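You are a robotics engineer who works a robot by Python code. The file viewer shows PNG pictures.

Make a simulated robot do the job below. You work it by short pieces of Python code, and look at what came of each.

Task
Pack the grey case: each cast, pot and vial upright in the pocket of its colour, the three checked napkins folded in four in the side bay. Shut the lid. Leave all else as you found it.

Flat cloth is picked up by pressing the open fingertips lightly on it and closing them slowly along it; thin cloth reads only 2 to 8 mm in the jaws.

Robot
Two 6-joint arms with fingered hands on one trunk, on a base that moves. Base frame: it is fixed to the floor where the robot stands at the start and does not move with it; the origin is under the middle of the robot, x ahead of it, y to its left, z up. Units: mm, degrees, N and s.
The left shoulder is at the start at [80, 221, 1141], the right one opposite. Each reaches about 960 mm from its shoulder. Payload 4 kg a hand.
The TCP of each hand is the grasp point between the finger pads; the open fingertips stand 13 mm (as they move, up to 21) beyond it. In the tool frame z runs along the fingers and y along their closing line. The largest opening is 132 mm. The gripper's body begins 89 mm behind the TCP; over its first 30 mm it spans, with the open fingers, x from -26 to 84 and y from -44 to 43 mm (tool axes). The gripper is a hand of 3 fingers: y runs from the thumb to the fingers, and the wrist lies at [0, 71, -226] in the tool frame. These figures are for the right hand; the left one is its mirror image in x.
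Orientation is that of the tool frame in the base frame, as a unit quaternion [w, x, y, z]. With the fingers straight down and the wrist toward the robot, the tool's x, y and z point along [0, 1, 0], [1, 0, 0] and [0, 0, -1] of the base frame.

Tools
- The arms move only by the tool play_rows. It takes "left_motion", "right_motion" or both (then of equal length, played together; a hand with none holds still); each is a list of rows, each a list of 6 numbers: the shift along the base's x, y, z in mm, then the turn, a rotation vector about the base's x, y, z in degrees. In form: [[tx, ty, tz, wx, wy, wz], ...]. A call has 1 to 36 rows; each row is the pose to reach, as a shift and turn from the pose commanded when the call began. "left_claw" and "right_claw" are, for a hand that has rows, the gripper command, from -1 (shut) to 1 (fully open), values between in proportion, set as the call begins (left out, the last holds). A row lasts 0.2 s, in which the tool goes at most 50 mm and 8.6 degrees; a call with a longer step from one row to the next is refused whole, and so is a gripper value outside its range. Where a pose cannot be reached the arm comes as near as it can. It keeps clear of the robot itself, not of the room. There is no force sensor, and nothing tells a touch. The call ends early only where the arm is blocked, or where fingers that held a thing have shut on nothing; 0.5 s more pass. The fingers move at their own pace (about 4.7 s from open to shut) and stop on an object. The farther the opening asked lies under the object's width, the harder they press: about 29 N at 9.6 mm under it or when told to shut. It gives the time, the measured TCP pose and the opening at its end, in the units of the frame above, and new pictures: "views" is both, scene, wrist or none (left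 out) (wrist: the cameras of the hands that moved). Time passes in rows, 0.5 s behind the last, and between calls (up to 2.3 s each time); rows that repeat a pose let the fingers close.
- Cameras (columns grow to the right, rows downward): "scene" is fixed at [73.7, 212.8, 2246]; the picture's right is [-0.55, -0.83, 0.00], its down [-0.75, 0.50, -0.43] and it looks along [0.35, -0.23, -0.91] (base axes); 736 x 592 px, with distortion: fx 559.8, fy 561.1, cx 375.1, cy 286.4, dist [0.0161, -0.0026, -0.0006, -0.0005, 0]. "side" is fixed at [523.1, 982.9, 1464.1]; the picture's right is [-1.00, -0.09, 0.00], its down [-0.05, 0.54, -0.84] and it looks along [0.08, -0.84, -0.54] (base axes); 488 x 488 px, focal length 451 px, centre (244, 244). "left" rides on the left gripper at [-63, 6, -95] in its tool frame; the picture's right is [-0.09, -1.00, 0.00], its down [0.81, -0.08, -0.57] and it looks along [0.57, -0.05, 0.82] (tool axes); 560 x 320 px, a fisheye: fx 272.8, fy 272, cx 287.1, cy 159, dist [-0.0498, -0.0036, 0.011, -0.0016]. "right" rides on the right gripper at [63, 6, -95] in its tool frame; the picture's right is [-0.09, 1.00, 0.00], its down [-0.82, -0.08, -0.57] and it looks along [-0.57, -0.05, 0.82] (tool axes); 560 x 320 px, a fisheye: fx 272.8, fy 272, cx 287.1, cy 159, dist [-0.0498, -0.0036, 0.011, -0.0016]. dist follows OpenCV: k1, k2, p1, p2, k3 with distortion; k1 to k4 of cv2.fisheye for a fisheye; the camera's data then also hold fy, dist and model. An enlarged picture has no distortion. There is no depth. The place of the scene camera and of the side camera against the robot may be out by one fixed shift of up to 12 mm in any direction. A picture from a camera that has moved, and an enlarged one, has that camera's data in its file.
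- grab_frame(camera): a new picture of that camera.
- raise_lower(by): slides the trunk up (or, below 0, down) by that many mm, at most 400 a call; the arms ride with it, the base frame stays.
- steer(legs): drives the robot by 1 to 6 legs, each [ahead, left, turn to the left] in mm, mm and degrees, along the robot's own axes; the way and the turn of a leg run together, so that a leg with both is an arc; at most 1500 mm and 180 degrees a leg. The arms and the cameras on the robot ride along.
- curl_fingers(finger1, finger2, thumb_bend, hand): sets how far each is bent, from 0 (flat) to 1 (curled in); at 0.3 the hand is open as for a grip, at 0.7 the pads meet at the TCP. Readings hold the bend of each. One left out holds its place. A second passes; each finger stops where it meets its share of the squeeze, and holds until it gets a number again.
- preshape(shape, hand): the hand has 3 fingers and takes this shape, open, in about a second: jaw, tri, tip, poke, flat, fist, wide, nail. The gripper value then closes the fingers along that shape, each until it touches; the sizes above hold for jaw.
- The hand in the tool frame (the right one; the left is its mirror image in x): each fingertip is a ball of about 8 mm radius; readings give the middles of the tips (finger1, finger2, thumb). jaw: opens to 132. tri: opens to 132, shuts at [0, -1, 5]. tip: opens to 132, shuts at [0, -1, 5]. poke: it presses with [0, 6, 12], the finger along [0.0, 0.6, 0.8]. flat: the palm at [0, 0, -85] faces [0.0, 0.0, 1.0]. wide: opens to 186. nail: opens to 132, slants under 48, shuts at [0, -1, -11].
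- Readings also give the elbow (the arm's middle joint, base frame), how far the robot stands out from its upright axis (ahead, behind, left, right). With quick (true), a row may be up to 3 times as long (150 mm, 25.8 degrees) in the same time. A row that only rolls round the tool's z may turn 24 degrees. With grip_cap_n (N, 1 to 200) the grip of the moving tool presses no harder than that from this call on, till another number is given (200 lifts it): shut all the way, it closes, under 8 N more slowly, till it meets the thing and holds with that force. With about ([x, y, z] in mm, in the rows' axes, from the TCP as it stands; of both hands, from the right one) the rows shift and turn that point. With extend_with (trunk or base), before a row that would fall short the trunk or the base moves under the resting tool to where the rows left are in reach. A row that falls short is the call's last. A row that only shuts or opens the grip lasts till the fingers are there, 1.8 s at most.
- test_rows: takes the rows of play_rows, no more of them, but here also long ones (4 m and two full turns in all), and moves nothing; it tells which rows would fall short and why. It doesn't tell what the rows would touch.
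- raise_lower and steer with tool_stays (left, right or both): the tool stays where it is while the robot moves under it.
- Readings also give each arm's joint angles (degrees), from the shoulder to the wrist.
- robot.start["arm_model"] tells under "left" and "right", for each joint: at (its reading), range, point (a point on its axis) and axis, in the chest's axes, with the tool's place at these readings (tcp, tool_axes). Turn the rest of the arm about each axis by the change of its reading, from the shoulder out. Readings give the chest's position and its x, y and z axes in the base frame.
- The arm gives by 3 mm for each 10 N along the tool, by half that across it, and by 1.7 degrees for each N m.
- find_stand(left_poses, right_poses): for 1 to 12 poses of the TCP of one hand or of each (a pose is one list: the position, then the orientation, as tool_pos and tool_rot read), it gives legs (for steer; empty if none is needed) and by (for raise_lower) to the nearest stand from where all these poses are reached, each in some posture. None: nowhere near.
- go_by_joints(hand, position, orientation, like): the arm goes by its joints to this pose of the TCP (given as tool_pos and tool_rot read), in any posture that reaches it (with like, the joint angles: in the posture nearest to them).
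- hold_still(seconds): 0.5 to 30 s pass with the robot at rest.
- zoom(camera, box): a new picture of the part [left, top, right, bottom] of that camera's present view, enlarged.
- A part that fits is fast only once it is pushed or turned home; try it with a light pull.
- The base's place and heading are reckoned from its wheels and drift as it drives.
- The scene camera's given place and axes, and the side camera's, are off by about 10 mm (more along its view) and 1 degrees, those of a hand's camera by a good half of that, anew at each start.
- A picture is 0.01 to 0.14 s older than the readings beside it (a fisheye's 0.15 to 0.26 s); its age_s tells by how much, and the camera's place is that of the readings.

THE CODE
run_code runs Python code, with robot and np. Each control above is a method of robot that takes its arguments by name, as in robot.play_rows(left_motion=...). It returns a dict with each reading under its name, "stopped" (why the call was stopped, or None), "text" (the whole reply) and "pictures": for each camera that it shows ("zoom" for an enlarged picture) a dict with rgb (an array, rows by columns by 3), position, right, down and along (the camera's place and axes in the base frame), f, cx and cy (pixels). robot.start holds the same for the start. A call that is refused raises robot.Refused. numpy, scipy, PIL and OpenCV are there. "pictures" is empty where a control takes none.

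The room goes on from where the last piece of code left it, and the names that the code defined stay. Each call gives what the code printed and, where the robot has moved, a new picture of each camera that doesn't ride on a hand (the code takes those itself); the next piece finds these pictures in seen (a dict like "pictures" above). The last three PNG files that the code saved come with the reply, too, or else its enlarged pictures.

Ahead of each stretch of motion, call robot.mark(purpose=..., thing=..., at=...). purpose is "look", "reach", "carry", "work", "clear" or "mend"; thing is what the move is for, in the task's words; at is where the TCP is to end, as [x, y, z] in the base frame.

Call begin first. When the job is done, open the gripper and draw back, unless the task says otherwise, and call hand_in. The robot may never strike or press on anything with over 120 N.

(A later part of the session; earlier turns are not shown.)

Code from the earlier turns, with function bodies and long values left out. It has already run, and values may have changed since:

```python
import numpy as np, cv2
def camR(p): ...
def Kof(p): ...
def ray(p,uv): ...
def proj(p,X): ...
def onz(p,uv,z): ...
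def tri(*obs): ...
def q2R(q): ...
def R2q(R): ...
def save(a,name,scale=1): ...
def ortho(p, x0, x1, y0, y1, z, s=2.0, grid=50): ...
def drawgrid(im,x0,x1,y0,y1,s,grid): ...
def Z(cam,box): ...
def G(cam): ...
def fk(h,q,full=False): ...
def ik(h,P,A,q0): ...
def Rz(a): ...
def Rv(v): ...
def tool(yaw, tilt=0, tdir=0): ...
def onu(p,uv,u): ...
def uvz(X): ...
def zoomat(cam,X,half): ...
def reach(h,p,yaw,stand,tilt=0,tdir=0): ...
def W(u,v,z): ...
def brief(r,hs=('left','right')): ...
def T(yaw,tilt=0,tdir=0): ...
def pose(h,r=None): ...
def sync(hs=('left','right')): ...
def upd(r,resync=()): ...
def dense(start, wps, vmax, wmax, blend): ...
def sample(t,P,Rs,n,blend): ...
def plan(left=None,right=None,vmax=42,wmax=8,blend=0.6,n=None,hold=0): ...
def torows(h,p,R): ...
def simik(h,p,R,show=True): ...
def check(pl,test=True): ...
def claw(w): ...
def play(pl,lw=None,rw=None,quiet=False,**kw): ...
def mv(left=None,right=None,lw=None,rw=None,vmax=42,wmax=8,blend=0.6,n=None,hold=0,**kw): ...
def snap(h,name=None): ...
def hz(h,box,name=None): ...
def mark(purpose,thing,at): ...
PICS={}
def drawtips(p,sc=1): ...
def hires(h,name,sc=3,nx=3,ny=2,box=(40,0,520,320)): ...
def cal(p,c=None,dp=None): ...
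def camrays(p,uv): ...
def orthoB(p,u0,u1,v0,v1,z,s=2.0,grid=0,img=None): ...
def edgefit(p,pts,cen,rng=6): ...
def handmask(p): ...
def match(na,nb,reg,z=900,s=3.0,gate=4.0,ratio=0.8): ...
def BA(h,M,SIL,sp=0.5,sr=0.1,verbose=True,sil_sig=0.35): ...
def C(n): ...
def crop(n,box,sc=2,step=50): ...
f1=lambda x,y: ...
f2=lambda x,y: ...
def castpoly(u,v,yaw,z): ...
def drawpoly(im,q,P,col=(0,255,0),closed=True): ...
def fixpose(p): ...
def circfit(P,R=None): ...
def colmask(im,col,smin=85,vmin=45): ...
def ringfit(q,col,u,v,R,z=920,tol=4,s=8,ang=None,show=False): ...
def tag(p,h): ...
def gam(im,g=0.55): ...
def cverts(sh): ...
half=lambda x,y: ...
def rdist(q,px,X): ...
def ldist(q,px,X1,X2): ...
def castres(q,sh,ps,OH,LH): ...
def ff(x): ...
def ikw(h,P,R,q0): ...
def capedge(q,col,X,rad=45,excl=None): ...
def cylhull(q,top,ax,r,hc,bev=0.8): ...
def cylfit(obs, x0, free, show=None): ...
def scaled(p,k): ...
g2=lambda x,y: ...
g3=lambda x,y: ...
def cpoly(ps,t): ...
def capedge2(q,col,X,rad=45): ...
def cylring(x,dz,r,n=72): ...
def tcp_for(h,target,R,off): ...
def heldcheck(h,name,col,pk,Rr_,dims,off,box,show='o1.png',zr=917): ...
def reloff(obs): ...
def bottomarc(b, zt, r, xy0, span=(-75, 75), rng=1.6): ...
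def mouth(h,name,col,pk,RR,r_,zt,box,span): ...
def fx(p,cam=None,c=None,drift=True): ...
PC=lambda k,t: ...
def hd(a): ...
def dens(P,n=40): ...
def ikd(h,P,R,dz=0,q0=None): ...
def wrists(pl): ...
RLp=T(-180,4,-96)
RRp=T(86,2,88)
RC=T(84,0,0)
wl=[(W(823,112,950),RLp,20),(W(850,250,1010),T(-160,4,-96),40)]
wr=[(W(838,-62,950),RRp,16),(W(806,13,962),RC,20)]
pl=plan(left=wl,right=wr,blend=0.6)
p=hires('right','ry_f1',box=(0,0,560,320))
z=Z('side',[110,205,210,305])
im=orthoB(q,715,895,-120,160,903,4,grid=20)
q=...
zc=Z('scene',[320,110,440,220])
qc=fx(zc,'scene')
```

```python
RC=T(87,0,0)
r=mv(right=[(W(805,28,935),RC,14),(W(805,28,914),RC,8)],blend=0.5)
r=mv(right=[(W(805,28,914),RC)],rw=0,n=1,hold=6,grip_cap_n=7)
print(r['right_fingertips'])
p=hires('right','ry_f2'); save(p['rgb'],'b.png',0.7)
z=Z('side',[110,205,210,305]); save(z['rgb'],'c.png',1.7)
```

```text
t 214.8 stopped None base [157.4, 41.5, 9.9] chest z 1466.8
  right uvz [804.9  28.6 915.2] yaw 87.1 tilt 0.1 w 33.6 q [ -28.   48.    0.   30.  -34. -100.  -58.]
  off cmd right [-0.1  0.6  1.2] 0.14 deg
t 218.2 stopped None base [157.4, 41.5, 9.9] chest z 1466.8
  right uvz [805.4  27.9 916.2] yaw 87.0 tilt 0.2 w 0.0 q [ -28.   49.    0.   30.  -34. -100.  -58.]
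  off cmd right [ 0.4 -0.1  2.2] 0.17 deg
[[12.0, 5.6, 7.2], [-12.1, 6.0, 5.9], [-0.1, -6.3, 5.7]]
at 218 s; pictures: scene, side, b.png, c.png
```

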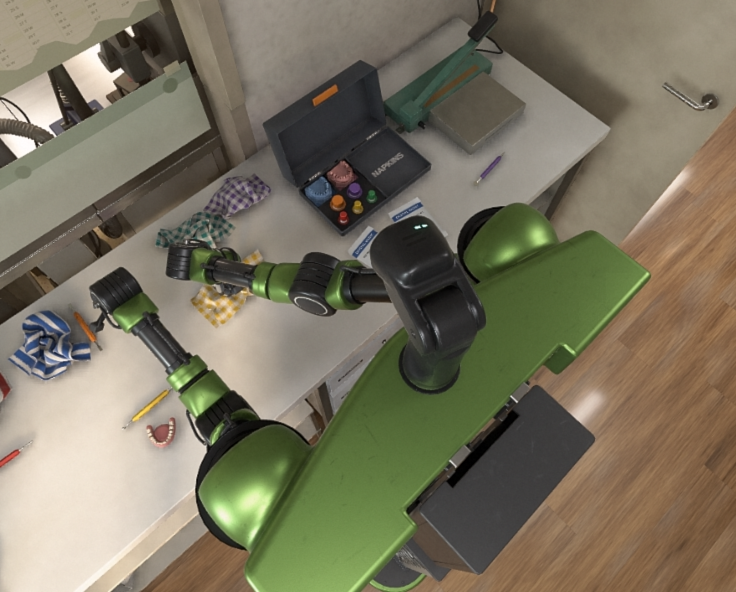

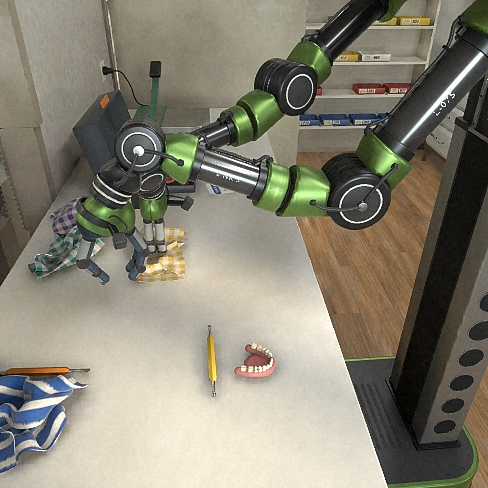

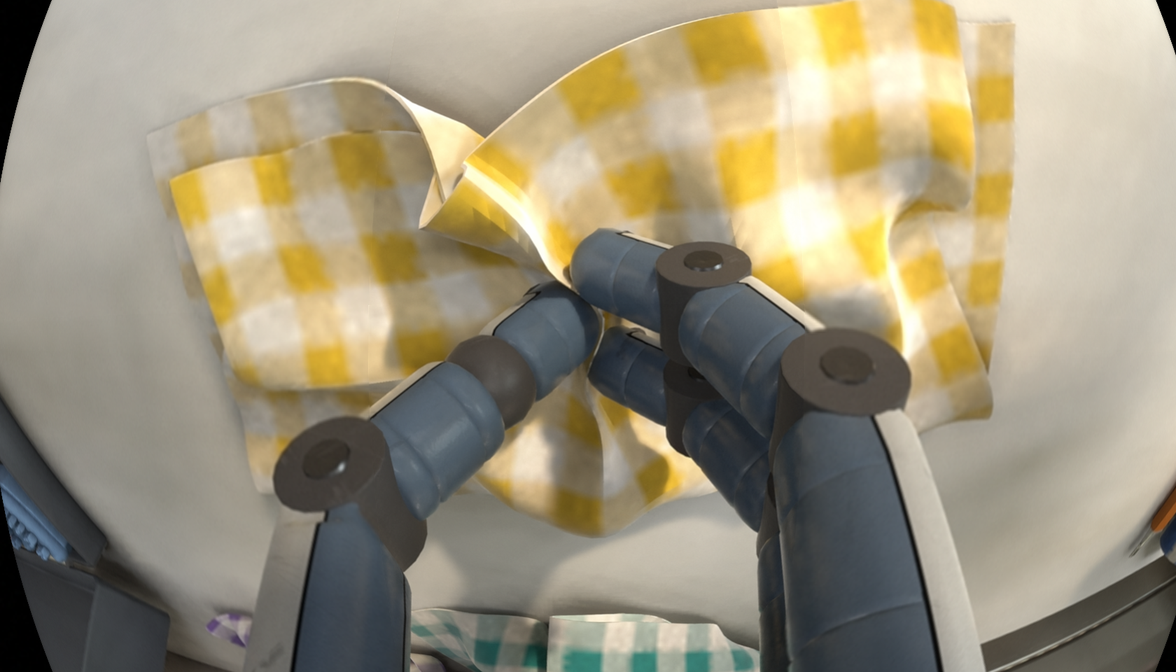

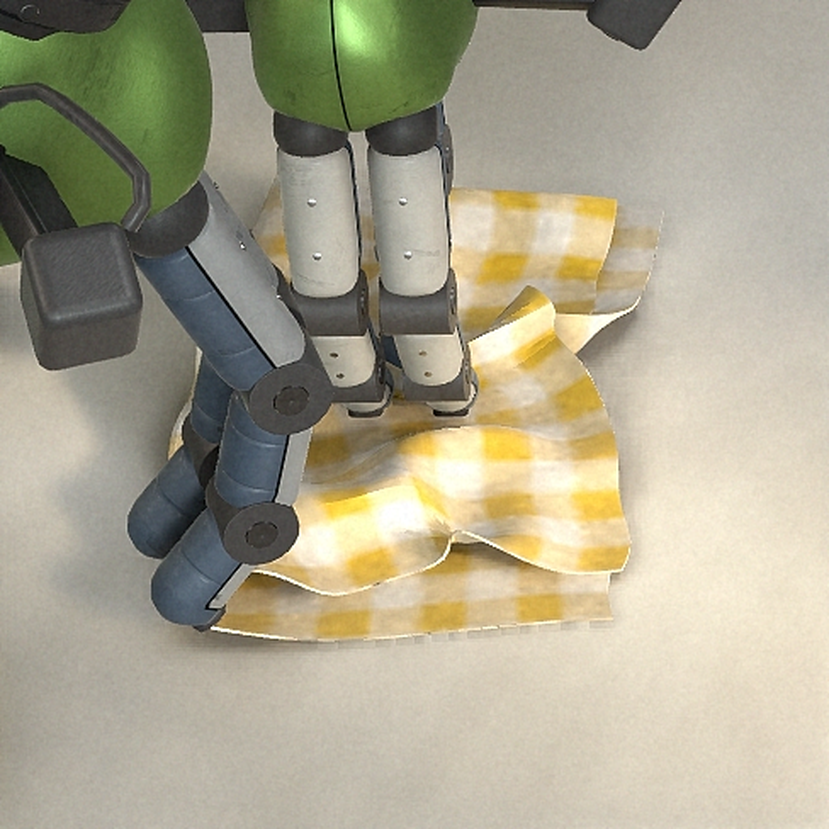

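```python
wr=[(W(805,28,940),RC,14),(W(805,14,990),T(92,12,85),20),(W(805,-70,1052),T(100,26,80),22)]
pl=plan(right=wr,blend=0.7); o=simik('right',*pl['right']); print(np.round(o[:,5]))
mark('carry','yellow checked napkin',W(815,-585,930))
if o[:,7].max()<1:
    r=play(pl,rw=0,grip_cap_n=16)
    print(r['right_fingertips'])
    p=hires('right','ry_f3'); save(p['rgb'],'b.png',0.7)
    z=Z('side',[100,150,220,270]); save(z['rgb'],'c.png',1.5)
    p=hz('left',[200,200,400,320],'ly_f3'); save(p['rgb'],'a.png',1.5)
```

```text
right rows 10 maxerr 0 at 0 min [ -28.   29.    0.   34.  -34. -110.  -93.] max [ -10.   47.    0.   89.  -17. -102.  -60.] end [ -10.   29.    0.   89.  -17. -109.  -93.]
[-102. -105. -108. -109. -110. -110. -110. -110. -109. -109.]
t 220.8 stopped None base [157.4, 41.5, 9.9] chest z 1466.7
  right uvz [ 803.8  -71.  1052.8] yaw 101.9 tilt 25.9 w 0.0 q [ -10.   29.    0.   90.  -17. -110.  -93.]
  off cmd right [-1.2 -1.   0.8] 0.29 deg
[[11.3, 4.8, 5.3], [-11.9, 4.7, 6.6], [0.2, -6.9, 5.1]]
at 221 s; pictures: scene, side, b.png, c.png, a.png
```

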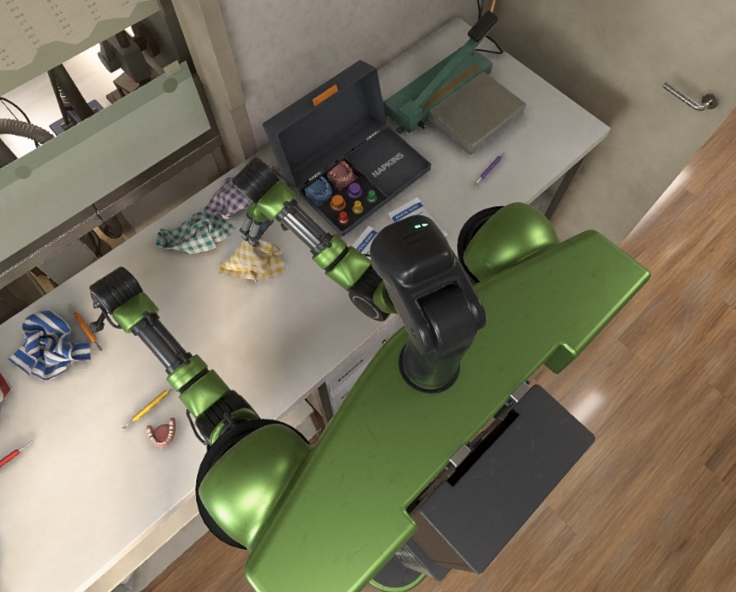

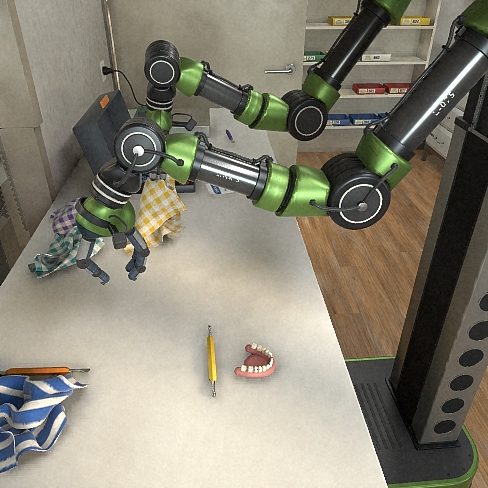

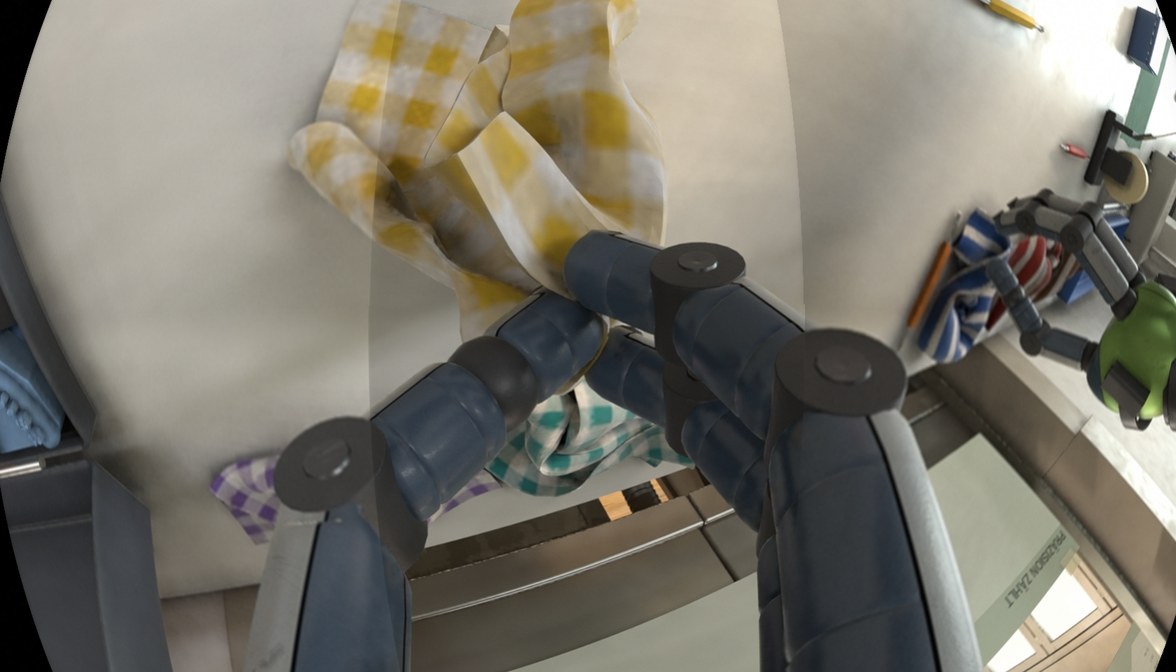

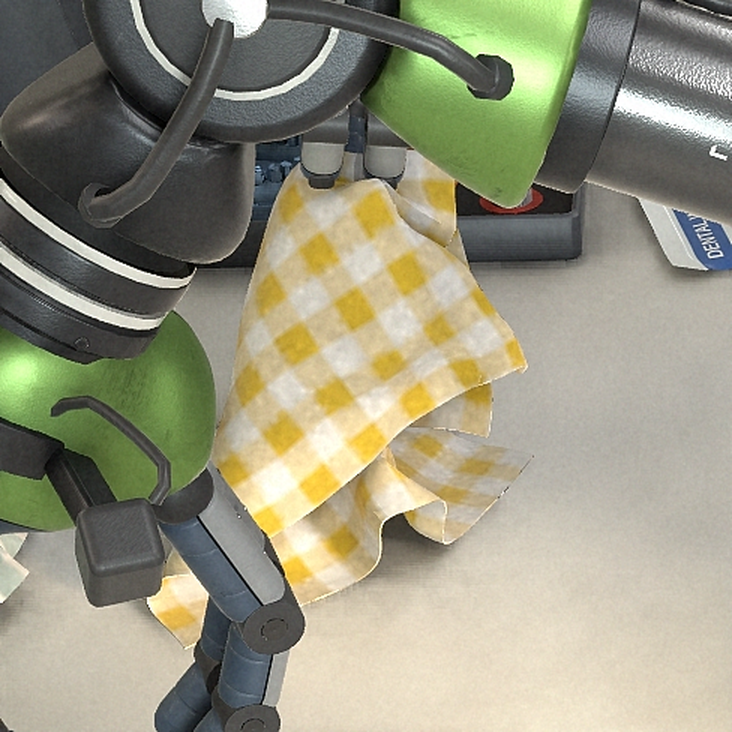

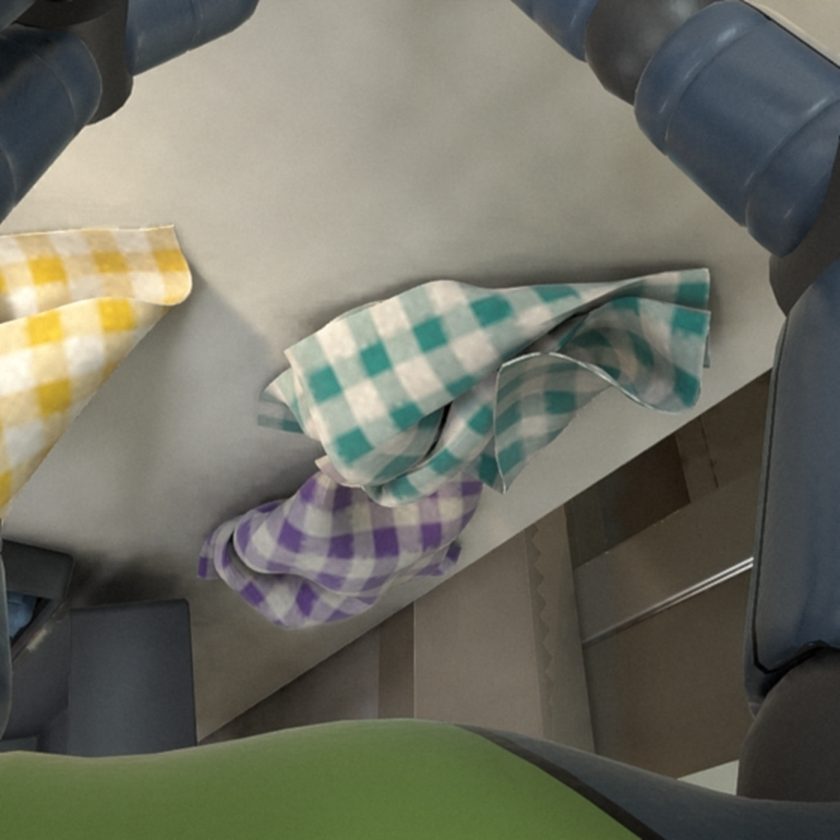

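```python
zc=Z('scene',[205,220,300,295]); save(zc['rgb'],'a.png',1.3)
p=hires('left','ly_f3b',box=(60,120,400,320),nx=2,ny=1); save(p['rgb'][400:,300:1000],'b.png',1.4)
z6=hz('right',[125,0,325,170],'ry_f3z'); save(gam(z6['rgb'],0.8),'c.png',1.7)
```

```text
at 221 s; pictures: a.png, b.png, c.png
```

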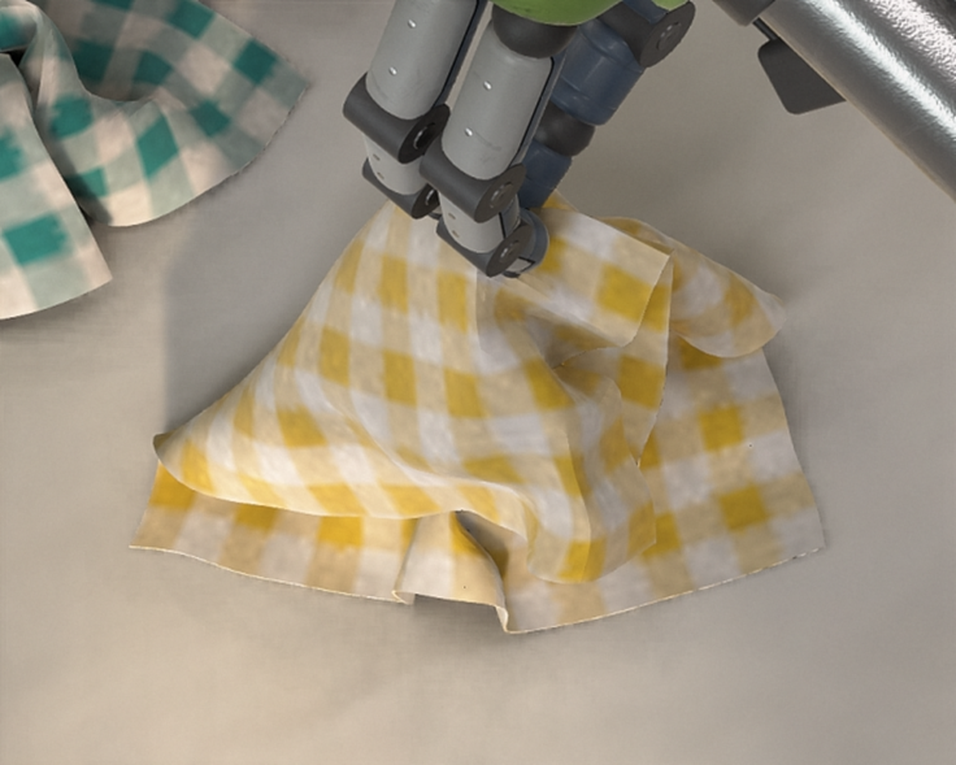

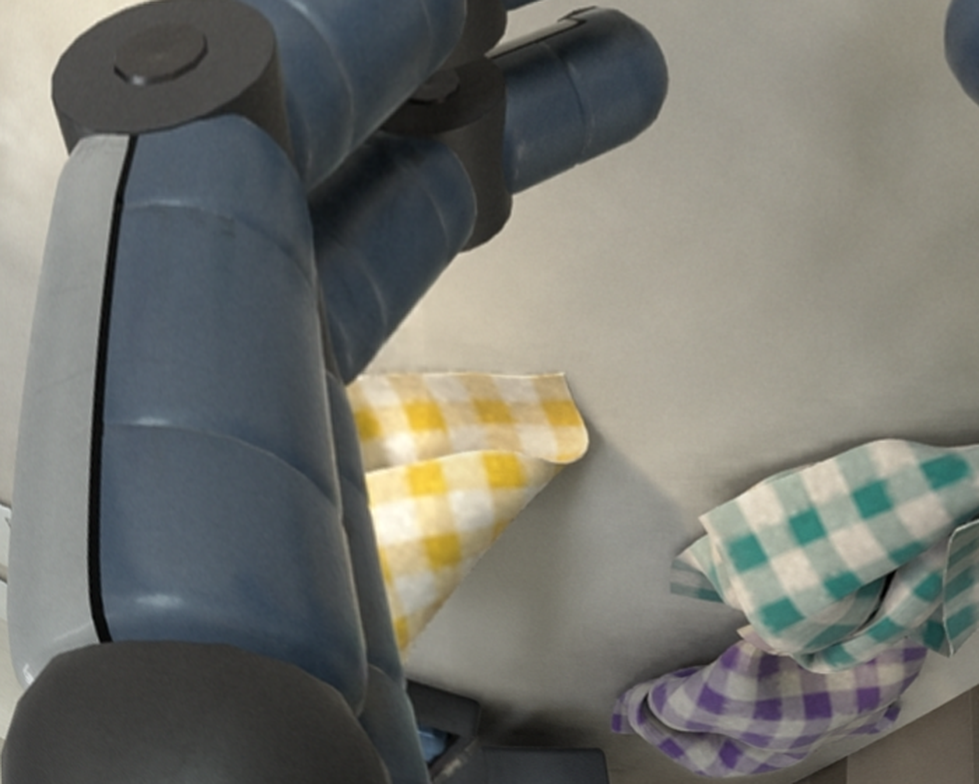

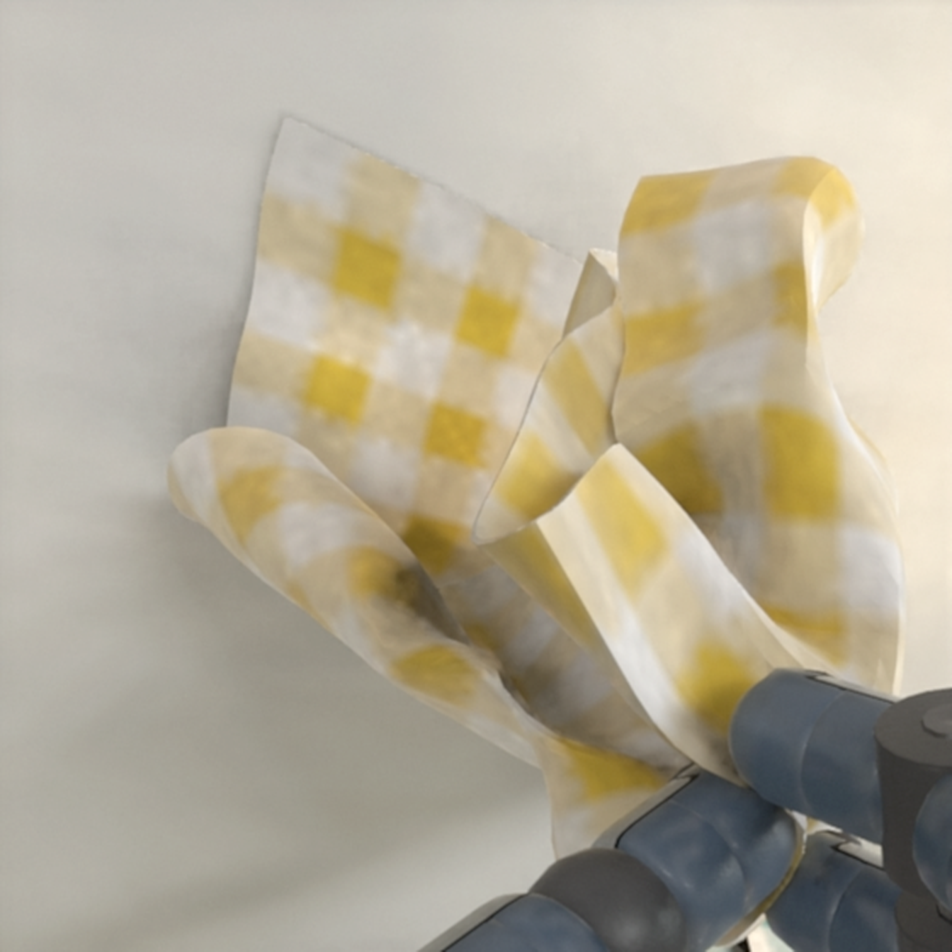

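```python
q=cal(PICS['ry_f2'])
for nm,pt in dict(Y3=(148,133),Y4=(1014,24),foldL=(991,415),foldR=(262,490),Y2=(172,180)).items(): print(nm,uvz(onz(q,np.array(pt)/0.7,902 if nm in('Y3','Y4') else 908)))
save(gam(PICS['ry_f2']['rgb'][130:800,480:1120],0.8),'a.png',1.5)
save(gam(PICS['ry_f3']['rgb'][230:700,600:1050],0.7),'b.png',1.8)
save(gam(PICS['ly_c1']['rgb'][200:650,700:1150],0.7),'c.png',1.8)
```

```text
Y3 [738.7 -69.9 902. ]
Y4 [747.5 130.3 902. ]
foldL [857.9 140.4 908. ]
foldR [855.2 -91.8 908. ]
Y2 [752.3 -60.8 908. ]
at 221 s; pictures: a.png, b.png, c.png
```

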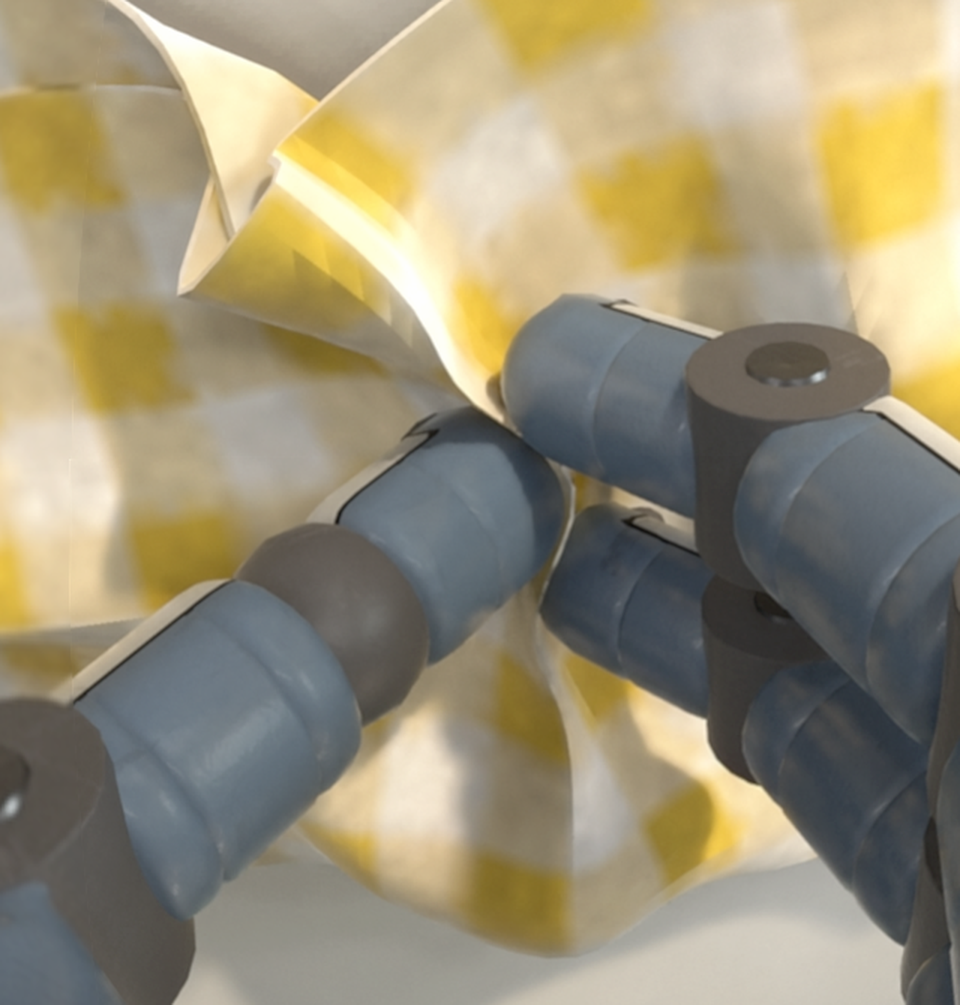

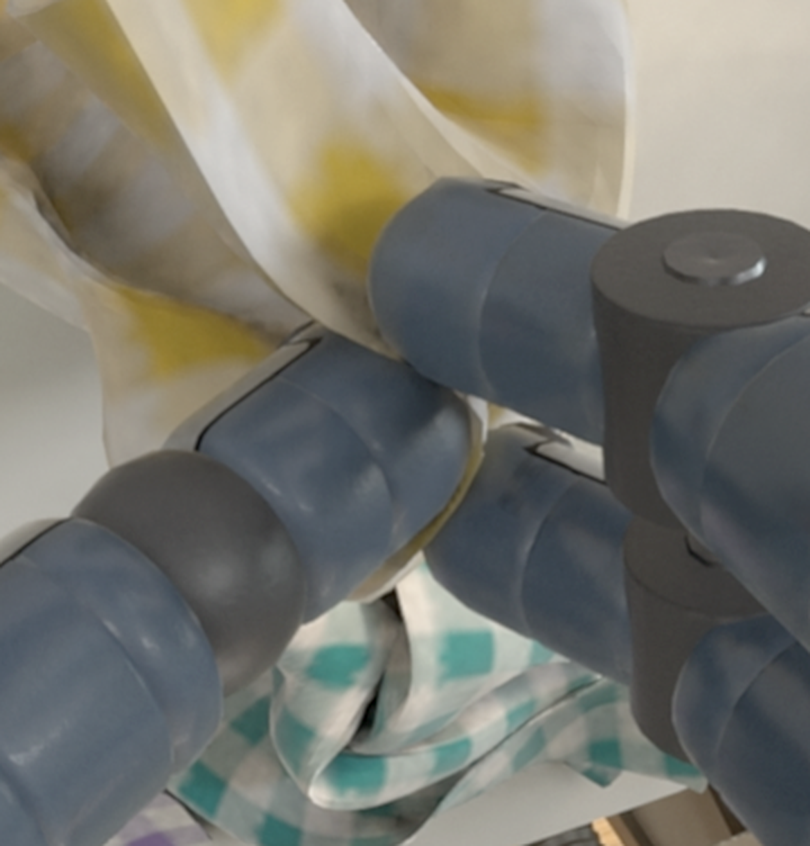

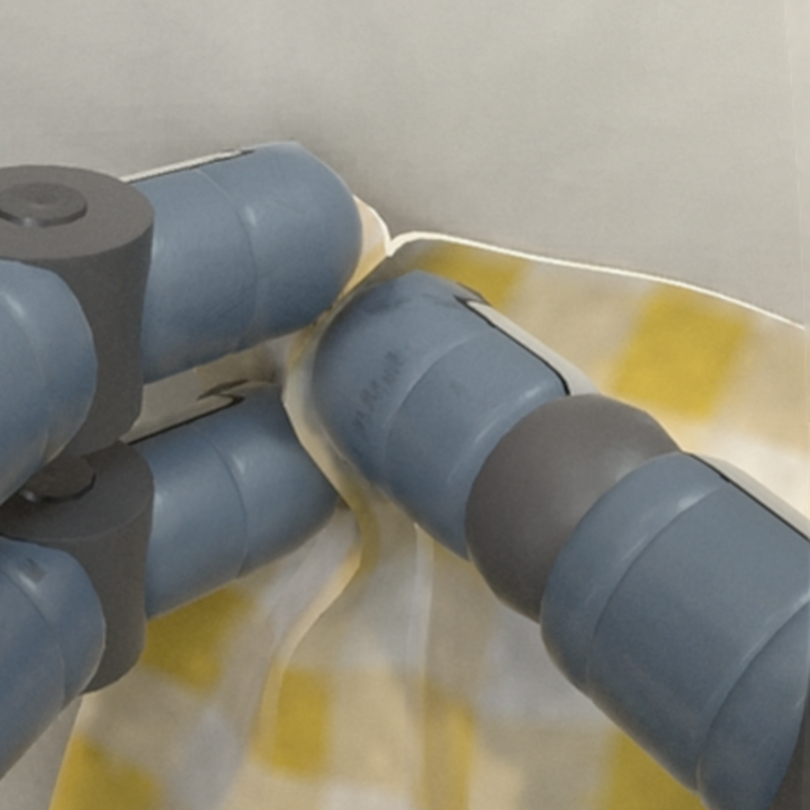

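```python
qc=fx(zc,'scene')
for nm,pt in dict(Y4=(130,547),Y4s=(160,465),Y4e=(400,603),Y3=(826,547),Y3s=(765,350),Y3e=(510,633)).items(): print(nm,uvz(onz(qc,np.array(pt)/1.3,902)))
save(orthoB(qc,700,920,-180,90,902,4,grid=20),'a.png',1)
print(uvz(onz(cal(PICS['ry_f3z']),np.array((285,117))/1.7,902)), uvz(onz(cal(PICS['ly_f3']),np.array((175,226))/1.5,902)))
```

```text
Y4 [868.9  31.  902. ]
Y4s [883.3  10.6 902. ]
Y4e [807.4 -11.  902. ]
Y3 [ 743.9 -103.5  902. ]
Y3s [ 800.9 -129.1  902. ]
Y3e [780.8 -26.8 902. ]
[ 746.4 -101.   902. ] [872.5  38.2 902. ]
at 221 s; pictures: a.png
```

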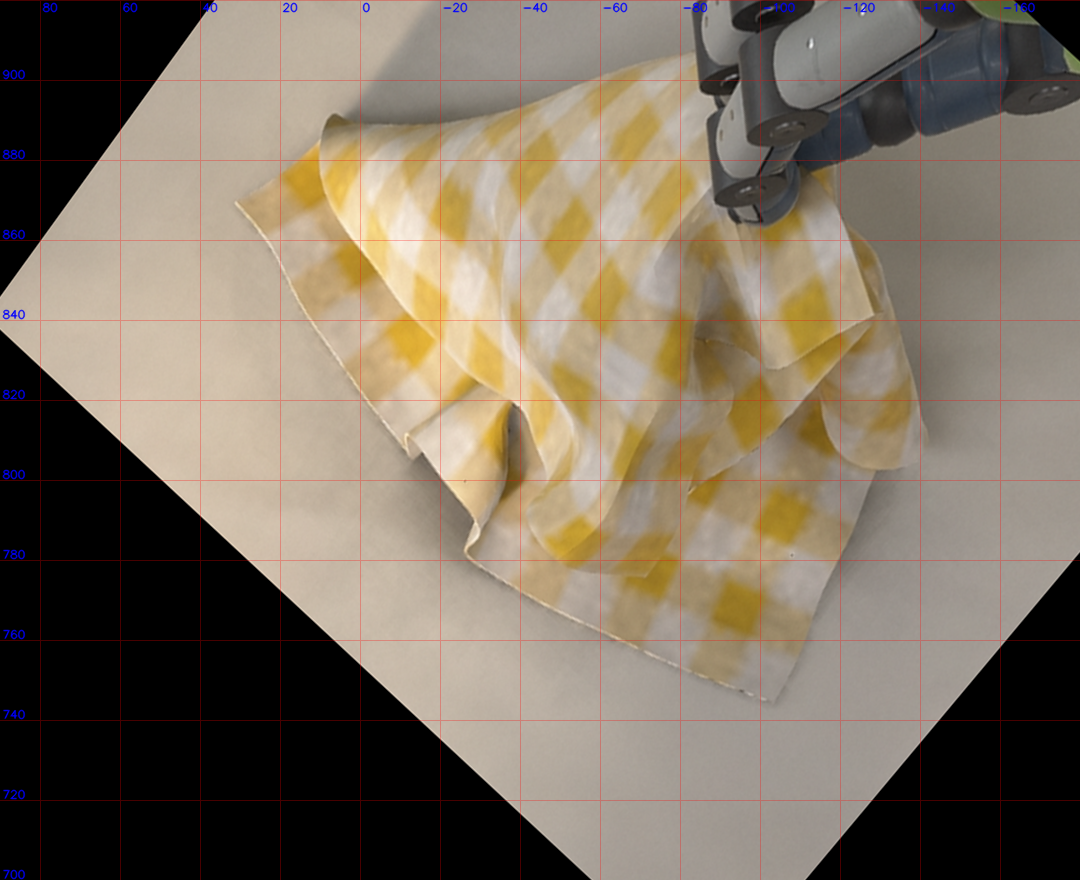

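```python
wr=[(W(850,-100,1010),T(102,20,70),22),(W(905,-140,940),T(104,16,40),22)]
pl=plan(right=wr,blend=0.7); check(pl)
mark('mend','yellow checked napkin',wr[-1][0])
r=play(pl)
zc=Z('scene',[205,195,320,295]); save(zc['rgb'],'a.png',1.3)
```

```text
right rows 8 maxerr 0 at 7 min [ -10.   30.    0.   56.  -32. -106.  -94.] max [ -8.  36.   0.  86. -19. -78. -87.] end [ -8.  36.   0.  56. -32. -78. -87.]
every row is in reach
right fingertips at the last pose, as now bent (base frame): [[904.0, 9.0, 932.0], [925.0, 19.0, 938.0], [918.0, 4.0, 935.0]]
t 223.4 stopped None base [157.4, 41.5, 9.9] chest z 1466.7
  right uvz [ 904.4 -141.2  940.7] yaw 104.9 tilt 16.1 w 0.0 q [ -8.  36.   0.  58. -32. -78. -88.]
  off cmd right [-0.6 -1.2  0.7] 0.23 deg
at 223 s; pictures: scene, side, a.png
```

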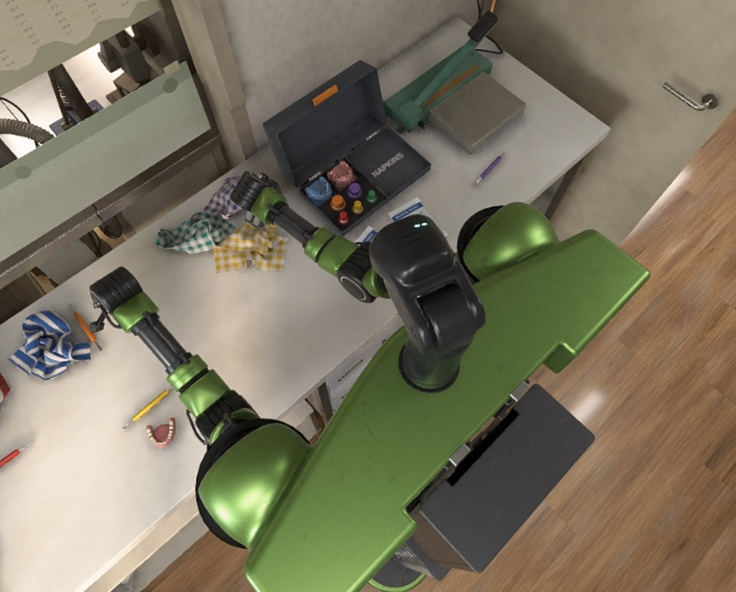

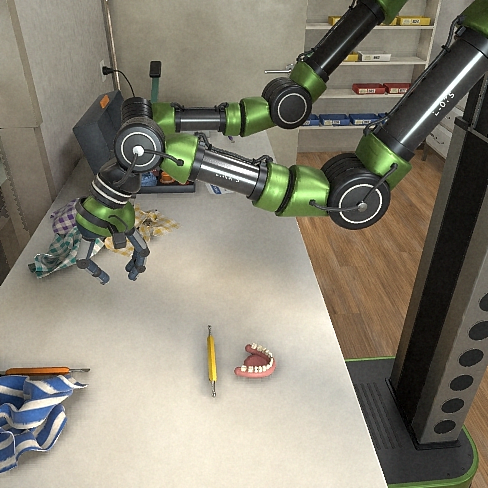

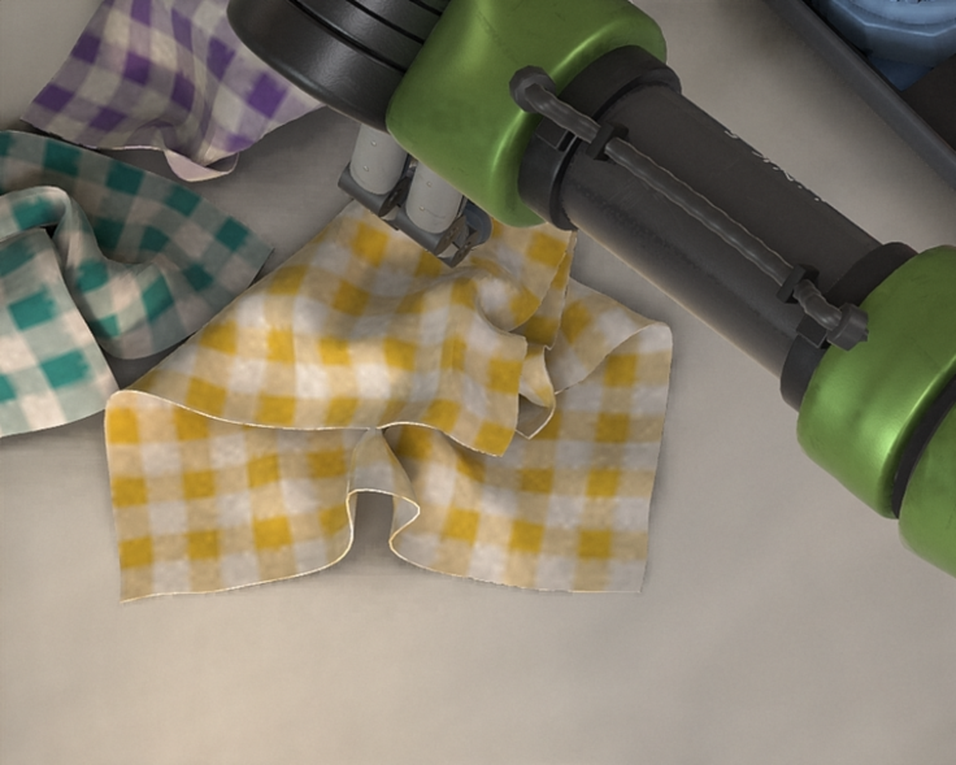

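```python
qc=fx(zc,'scene'); C={}
for nm,pt in dict(Y4=(122,602),Y4s=(110,470),Y4e=(270,580),Y3=(641,591),Y3s=(657,450),Y3e=(500,585)).items(): C[nm]=uvz(onz(qc,np.array(pt)/1.3,902))[:2]; print(nm,C[nm])
def hdg(a,b): return np.degrees(np.arctan2(b[1]-a[1],b[0]-a[0]))
def e2(a): return np.array([np.cos(np.radians(a)),np.sin(np.radians(a))])
print(hdg(C['Y4'],C['Y4s']),hdg(C['Y4'],C['Y4e']),hdg(C['Y3'],C['Y3s']),hdg(C['Y3'],C['Y3e']))
a=hdg(C['Y4'],C['Y4e']); P4=C['Y4']+np.array([2,4])+23*e2(a)+20*e2(a+90); print(P4)
RL4=T(a,0,0)
r=mv(right=[(W(905,-140,938),T(104,16,40))],rw=28,n=1,hold=2)
wr=[(W(902,-142,975),T(104,16,40),16),(W(790,-200,1010),T(110,18,70),32)]
wl=[(W(852,200,1008),T(-156,3,-96),12),(W(P4[0],P4[1],962),RL4,36)]
pl=plan(left=wl,right=wr,blend=0.7); check(pl); print(wrists(pl))
r=play(pl,lw=28)
p=hires('left','ly_g1'); save(p['rgb'],'b.png',0.7)
q=cal(p); im=orthoB(q,800,940,-50,90,902,6,grid=10); save(im,'a.png',1)
```

```text
Y4 [872.8  34.5]
Y4s [917.9   6.5]
Y4e [844.7  -8.3]
Y3 [ 753.5 -100.2]
Y3s [ 793.  -139.8]
Y3e [788.7 -65.8]
-31.812330595536906 -123.26500318565593 -45.05024207949566 44.368699912538126
[878.9   8.3]
t 224.3 stopped None base [157.4, 41.5, 9.9] chest z 1466.7
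  right uvz [ 904.2 -140.7  938.5] yaw 104.8 tilt 16.1 w 29.4 q [ -8.  36.   0.  58. -32. -78. -88.]
  off cmd right [-0.8 -0.7  0.5] 0.11 deg
left rows 10 maxerr 0 at 2 min [ -27.   28.    0.   23.  -41.  -80. -157.] max [ -2.  56.   0.  83. -11. -74. -89.] end [-27.  56.   0.  23. -41. -77. -89.]
right rows 10 maxerr 0 at 9 min [  -8.   20.    0.   58.  -32.  -96. -112.] max [  0.  36.   0.  95. -21. -79. -88.] end [   0.   20.    0.   95.  -21.  -96. -112.]
every row is in reach
left fingertips at the last pose, as now bent (base frame): [[845.0, 136.0, 957.0], [867.0, 126.0, 957.0], [875.0, 173.0, 958.0]]
right fingertips at the last pose, as now bent (base frame): [[790.0, -55.0, 1009.0], [811.0, -44.0, 1013.0], [823.0, -87.0, 1001.0]]
[350. 335. 321. 308. 286. 259. 232. 211. 195. 188.]
t 227.8 stopped None base [157.4, 41.5, 9.9] chest z 1466.7
  left uvz [879.6   6.7 961.1] yaw -123.6 tilt 0.2 w 28.6 q [-27.  56.   0.  24. -41. -77. -89.]
  right uvz [ 789.5 -201.  1010.3] yaw 111.5 tilt 18.1 w 28.2 q [   0.   20.    0.   96.  -21.  -96. -112.]
  off cmd left [ 0.7 -1.6 -0.9] 0.36 deg
  off cmd right [-0.5 -1.   0.3] 0.12 deg
at 228 s; pictures: scene, side, b.png, a.png
```

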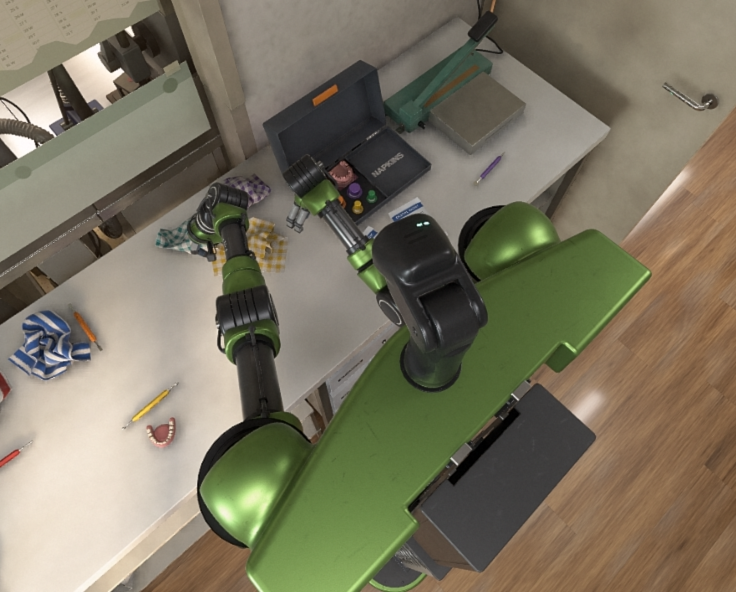

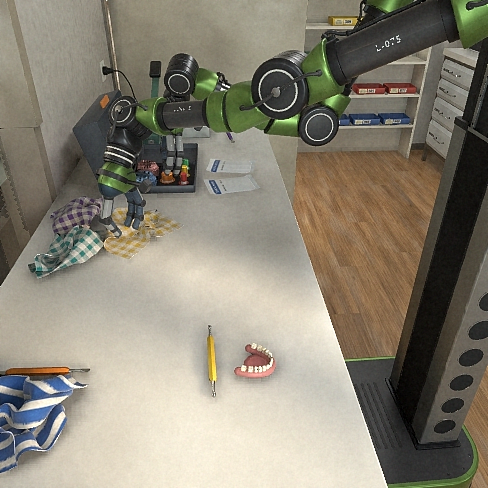

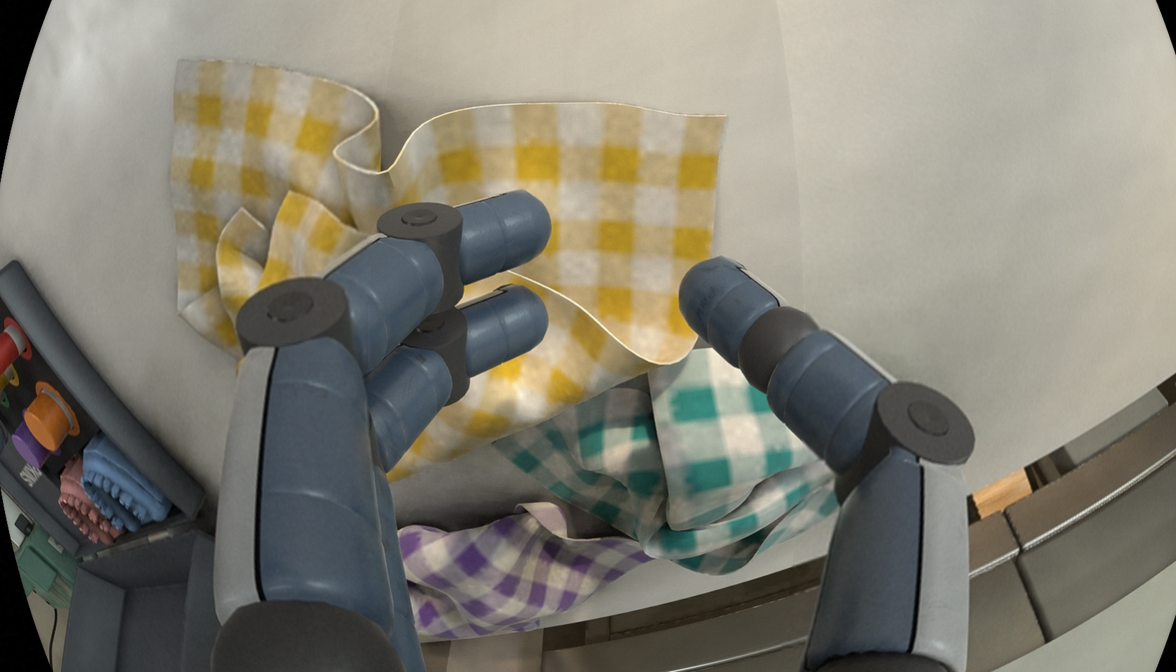

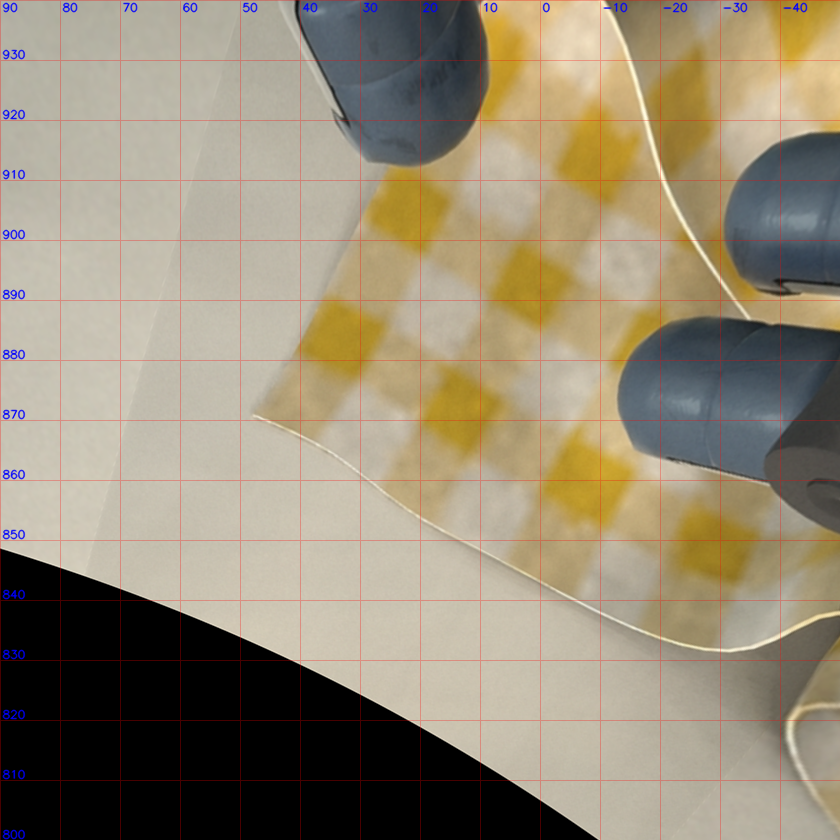

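```python
RL4=T(-121,0,0)
pl=plan(left=[(W(874.5,16,935),RL4,14),(W(874.5,16,913.5),RL4,8)],blend=0.5); check(pl)
```

```text
left rows 5 maxerr 10 at 4 min [-26.  58.   0.  12. -43. -75. -85.] max [-26.  59.   0.  18. -41. -70. -80.] end [-26.  58.   0.  12. -43. -70. -80.]
left hand would fall short: row 2, 3, 4, 5 (row 2: the arm is stretched; short by 8.0 mm and 1.0 degrees; the last pose is in reach with the trunk moved by -50.0 mm; with extend_with the robot looks for a place from which the rows are in reach)
left fingertips at the last pose, as now bent (base frame): [[840.0, 142.0, 909.0], [863.0, 133.0, 909.0], [868.0, 179.0, 910.0]]
at 228 s; pictures: scene, side
```

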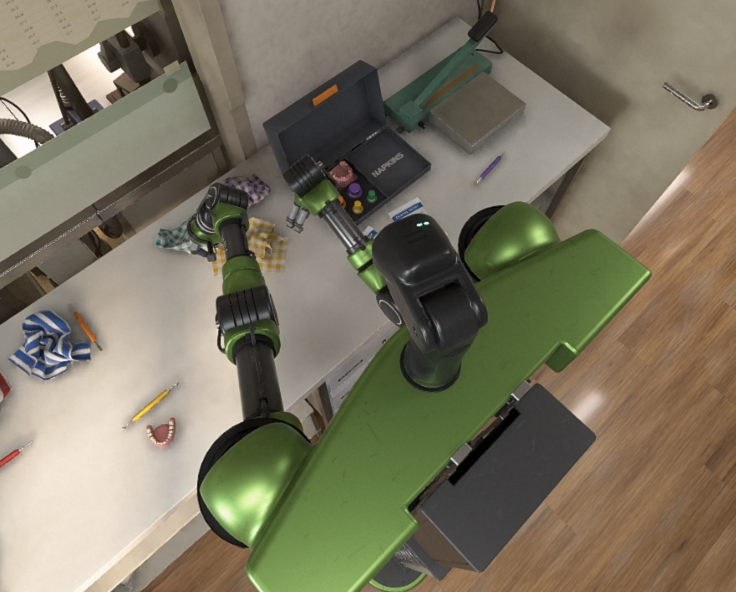

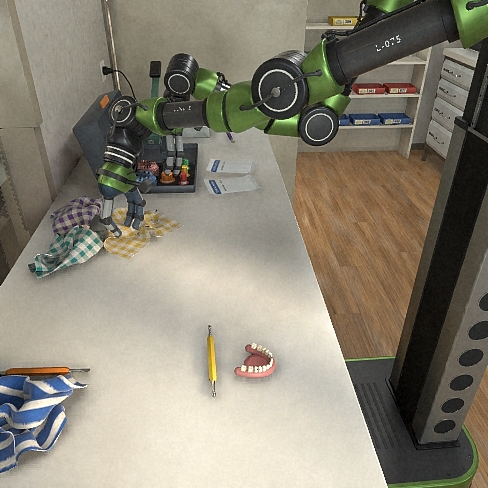

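```python
mark('mend','yellow checked napkin, left corner',W(874.5,16,913.5))
r=robot.raise_lower(by=-36); upd(r,resync=('left','right')); brief(r)
pl=plan(left=[(W(874.5,16,921),RL4,8),(W(874.5,16,913.3),RL4,6)],blend=0.4); check(pl)
r=play(pl)
r=mv(left=[(W(874.5,16,913.3),RL4)],lw=0,n=1,hold=5,grip_cap_n=7)
print(r['left_fingertips'])
p=hires('left','ly_g2'); save(p['rgb'],'b.png',0.7)
```

```text
t 229.1 stopped None base [157.4, 41.5, 9.9] chest z 1430.9
  left uvz [878.7   7.  925.7] yaw -123.6 tilt 0.2 w 28.6 q [-27.  55.   0.  25. -41. -78. -89.]
  right uvz [ 788.9 -200.4  975.1] yaw 111.5 tilt 18.1 w 28.2 q [   0.   20.    0.   96.  -21.  -96. -112.]
left rows 3 maxerr 0 at 2 min [-26.  55.   0.  21. -41. -78. -88.] max [-26.  56.   0.  25. -41. -77. -86.] end [-26.  56.   0.  21. -41. -77. -86.]
every row is in reach
left fingertips at the last pose, as now bent (base frame): [[840.0, 143.0, 909.0], [862.0, 135.0, 909.0], [868.0, 181.0, 910.0]]
t 230.2 stopped None base [157.4, 41.5, 9.9] chest z 1430.9
  left uvz [875.1  15.5 915. ] yaw -120.9 tilt 0.3 w 28.5 q [-26.  55.   0.  23. -41. -78. -86.]
  off cmd left [ 0.6 -0.5  1.7] 0.27 deg
t 233.4 stopped None base [157.4, 41.5, 9.9] chest z 1430.9
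  left uvz [875.4  15.3 915.6] yaw -120.9 tilt 0.3 w 0.0 q [-26.  56.   0.  23. -41. -78. -86.]
  off cmd left [ 0.9 -0.7  2.3] 0.27 deg
[[-12.3, 2.8, 6.1], [11.9, 3.1, 5.5], [-0.4, -5.1, 3.8]]
at 233 s; pictures: scene, side, b.png
```

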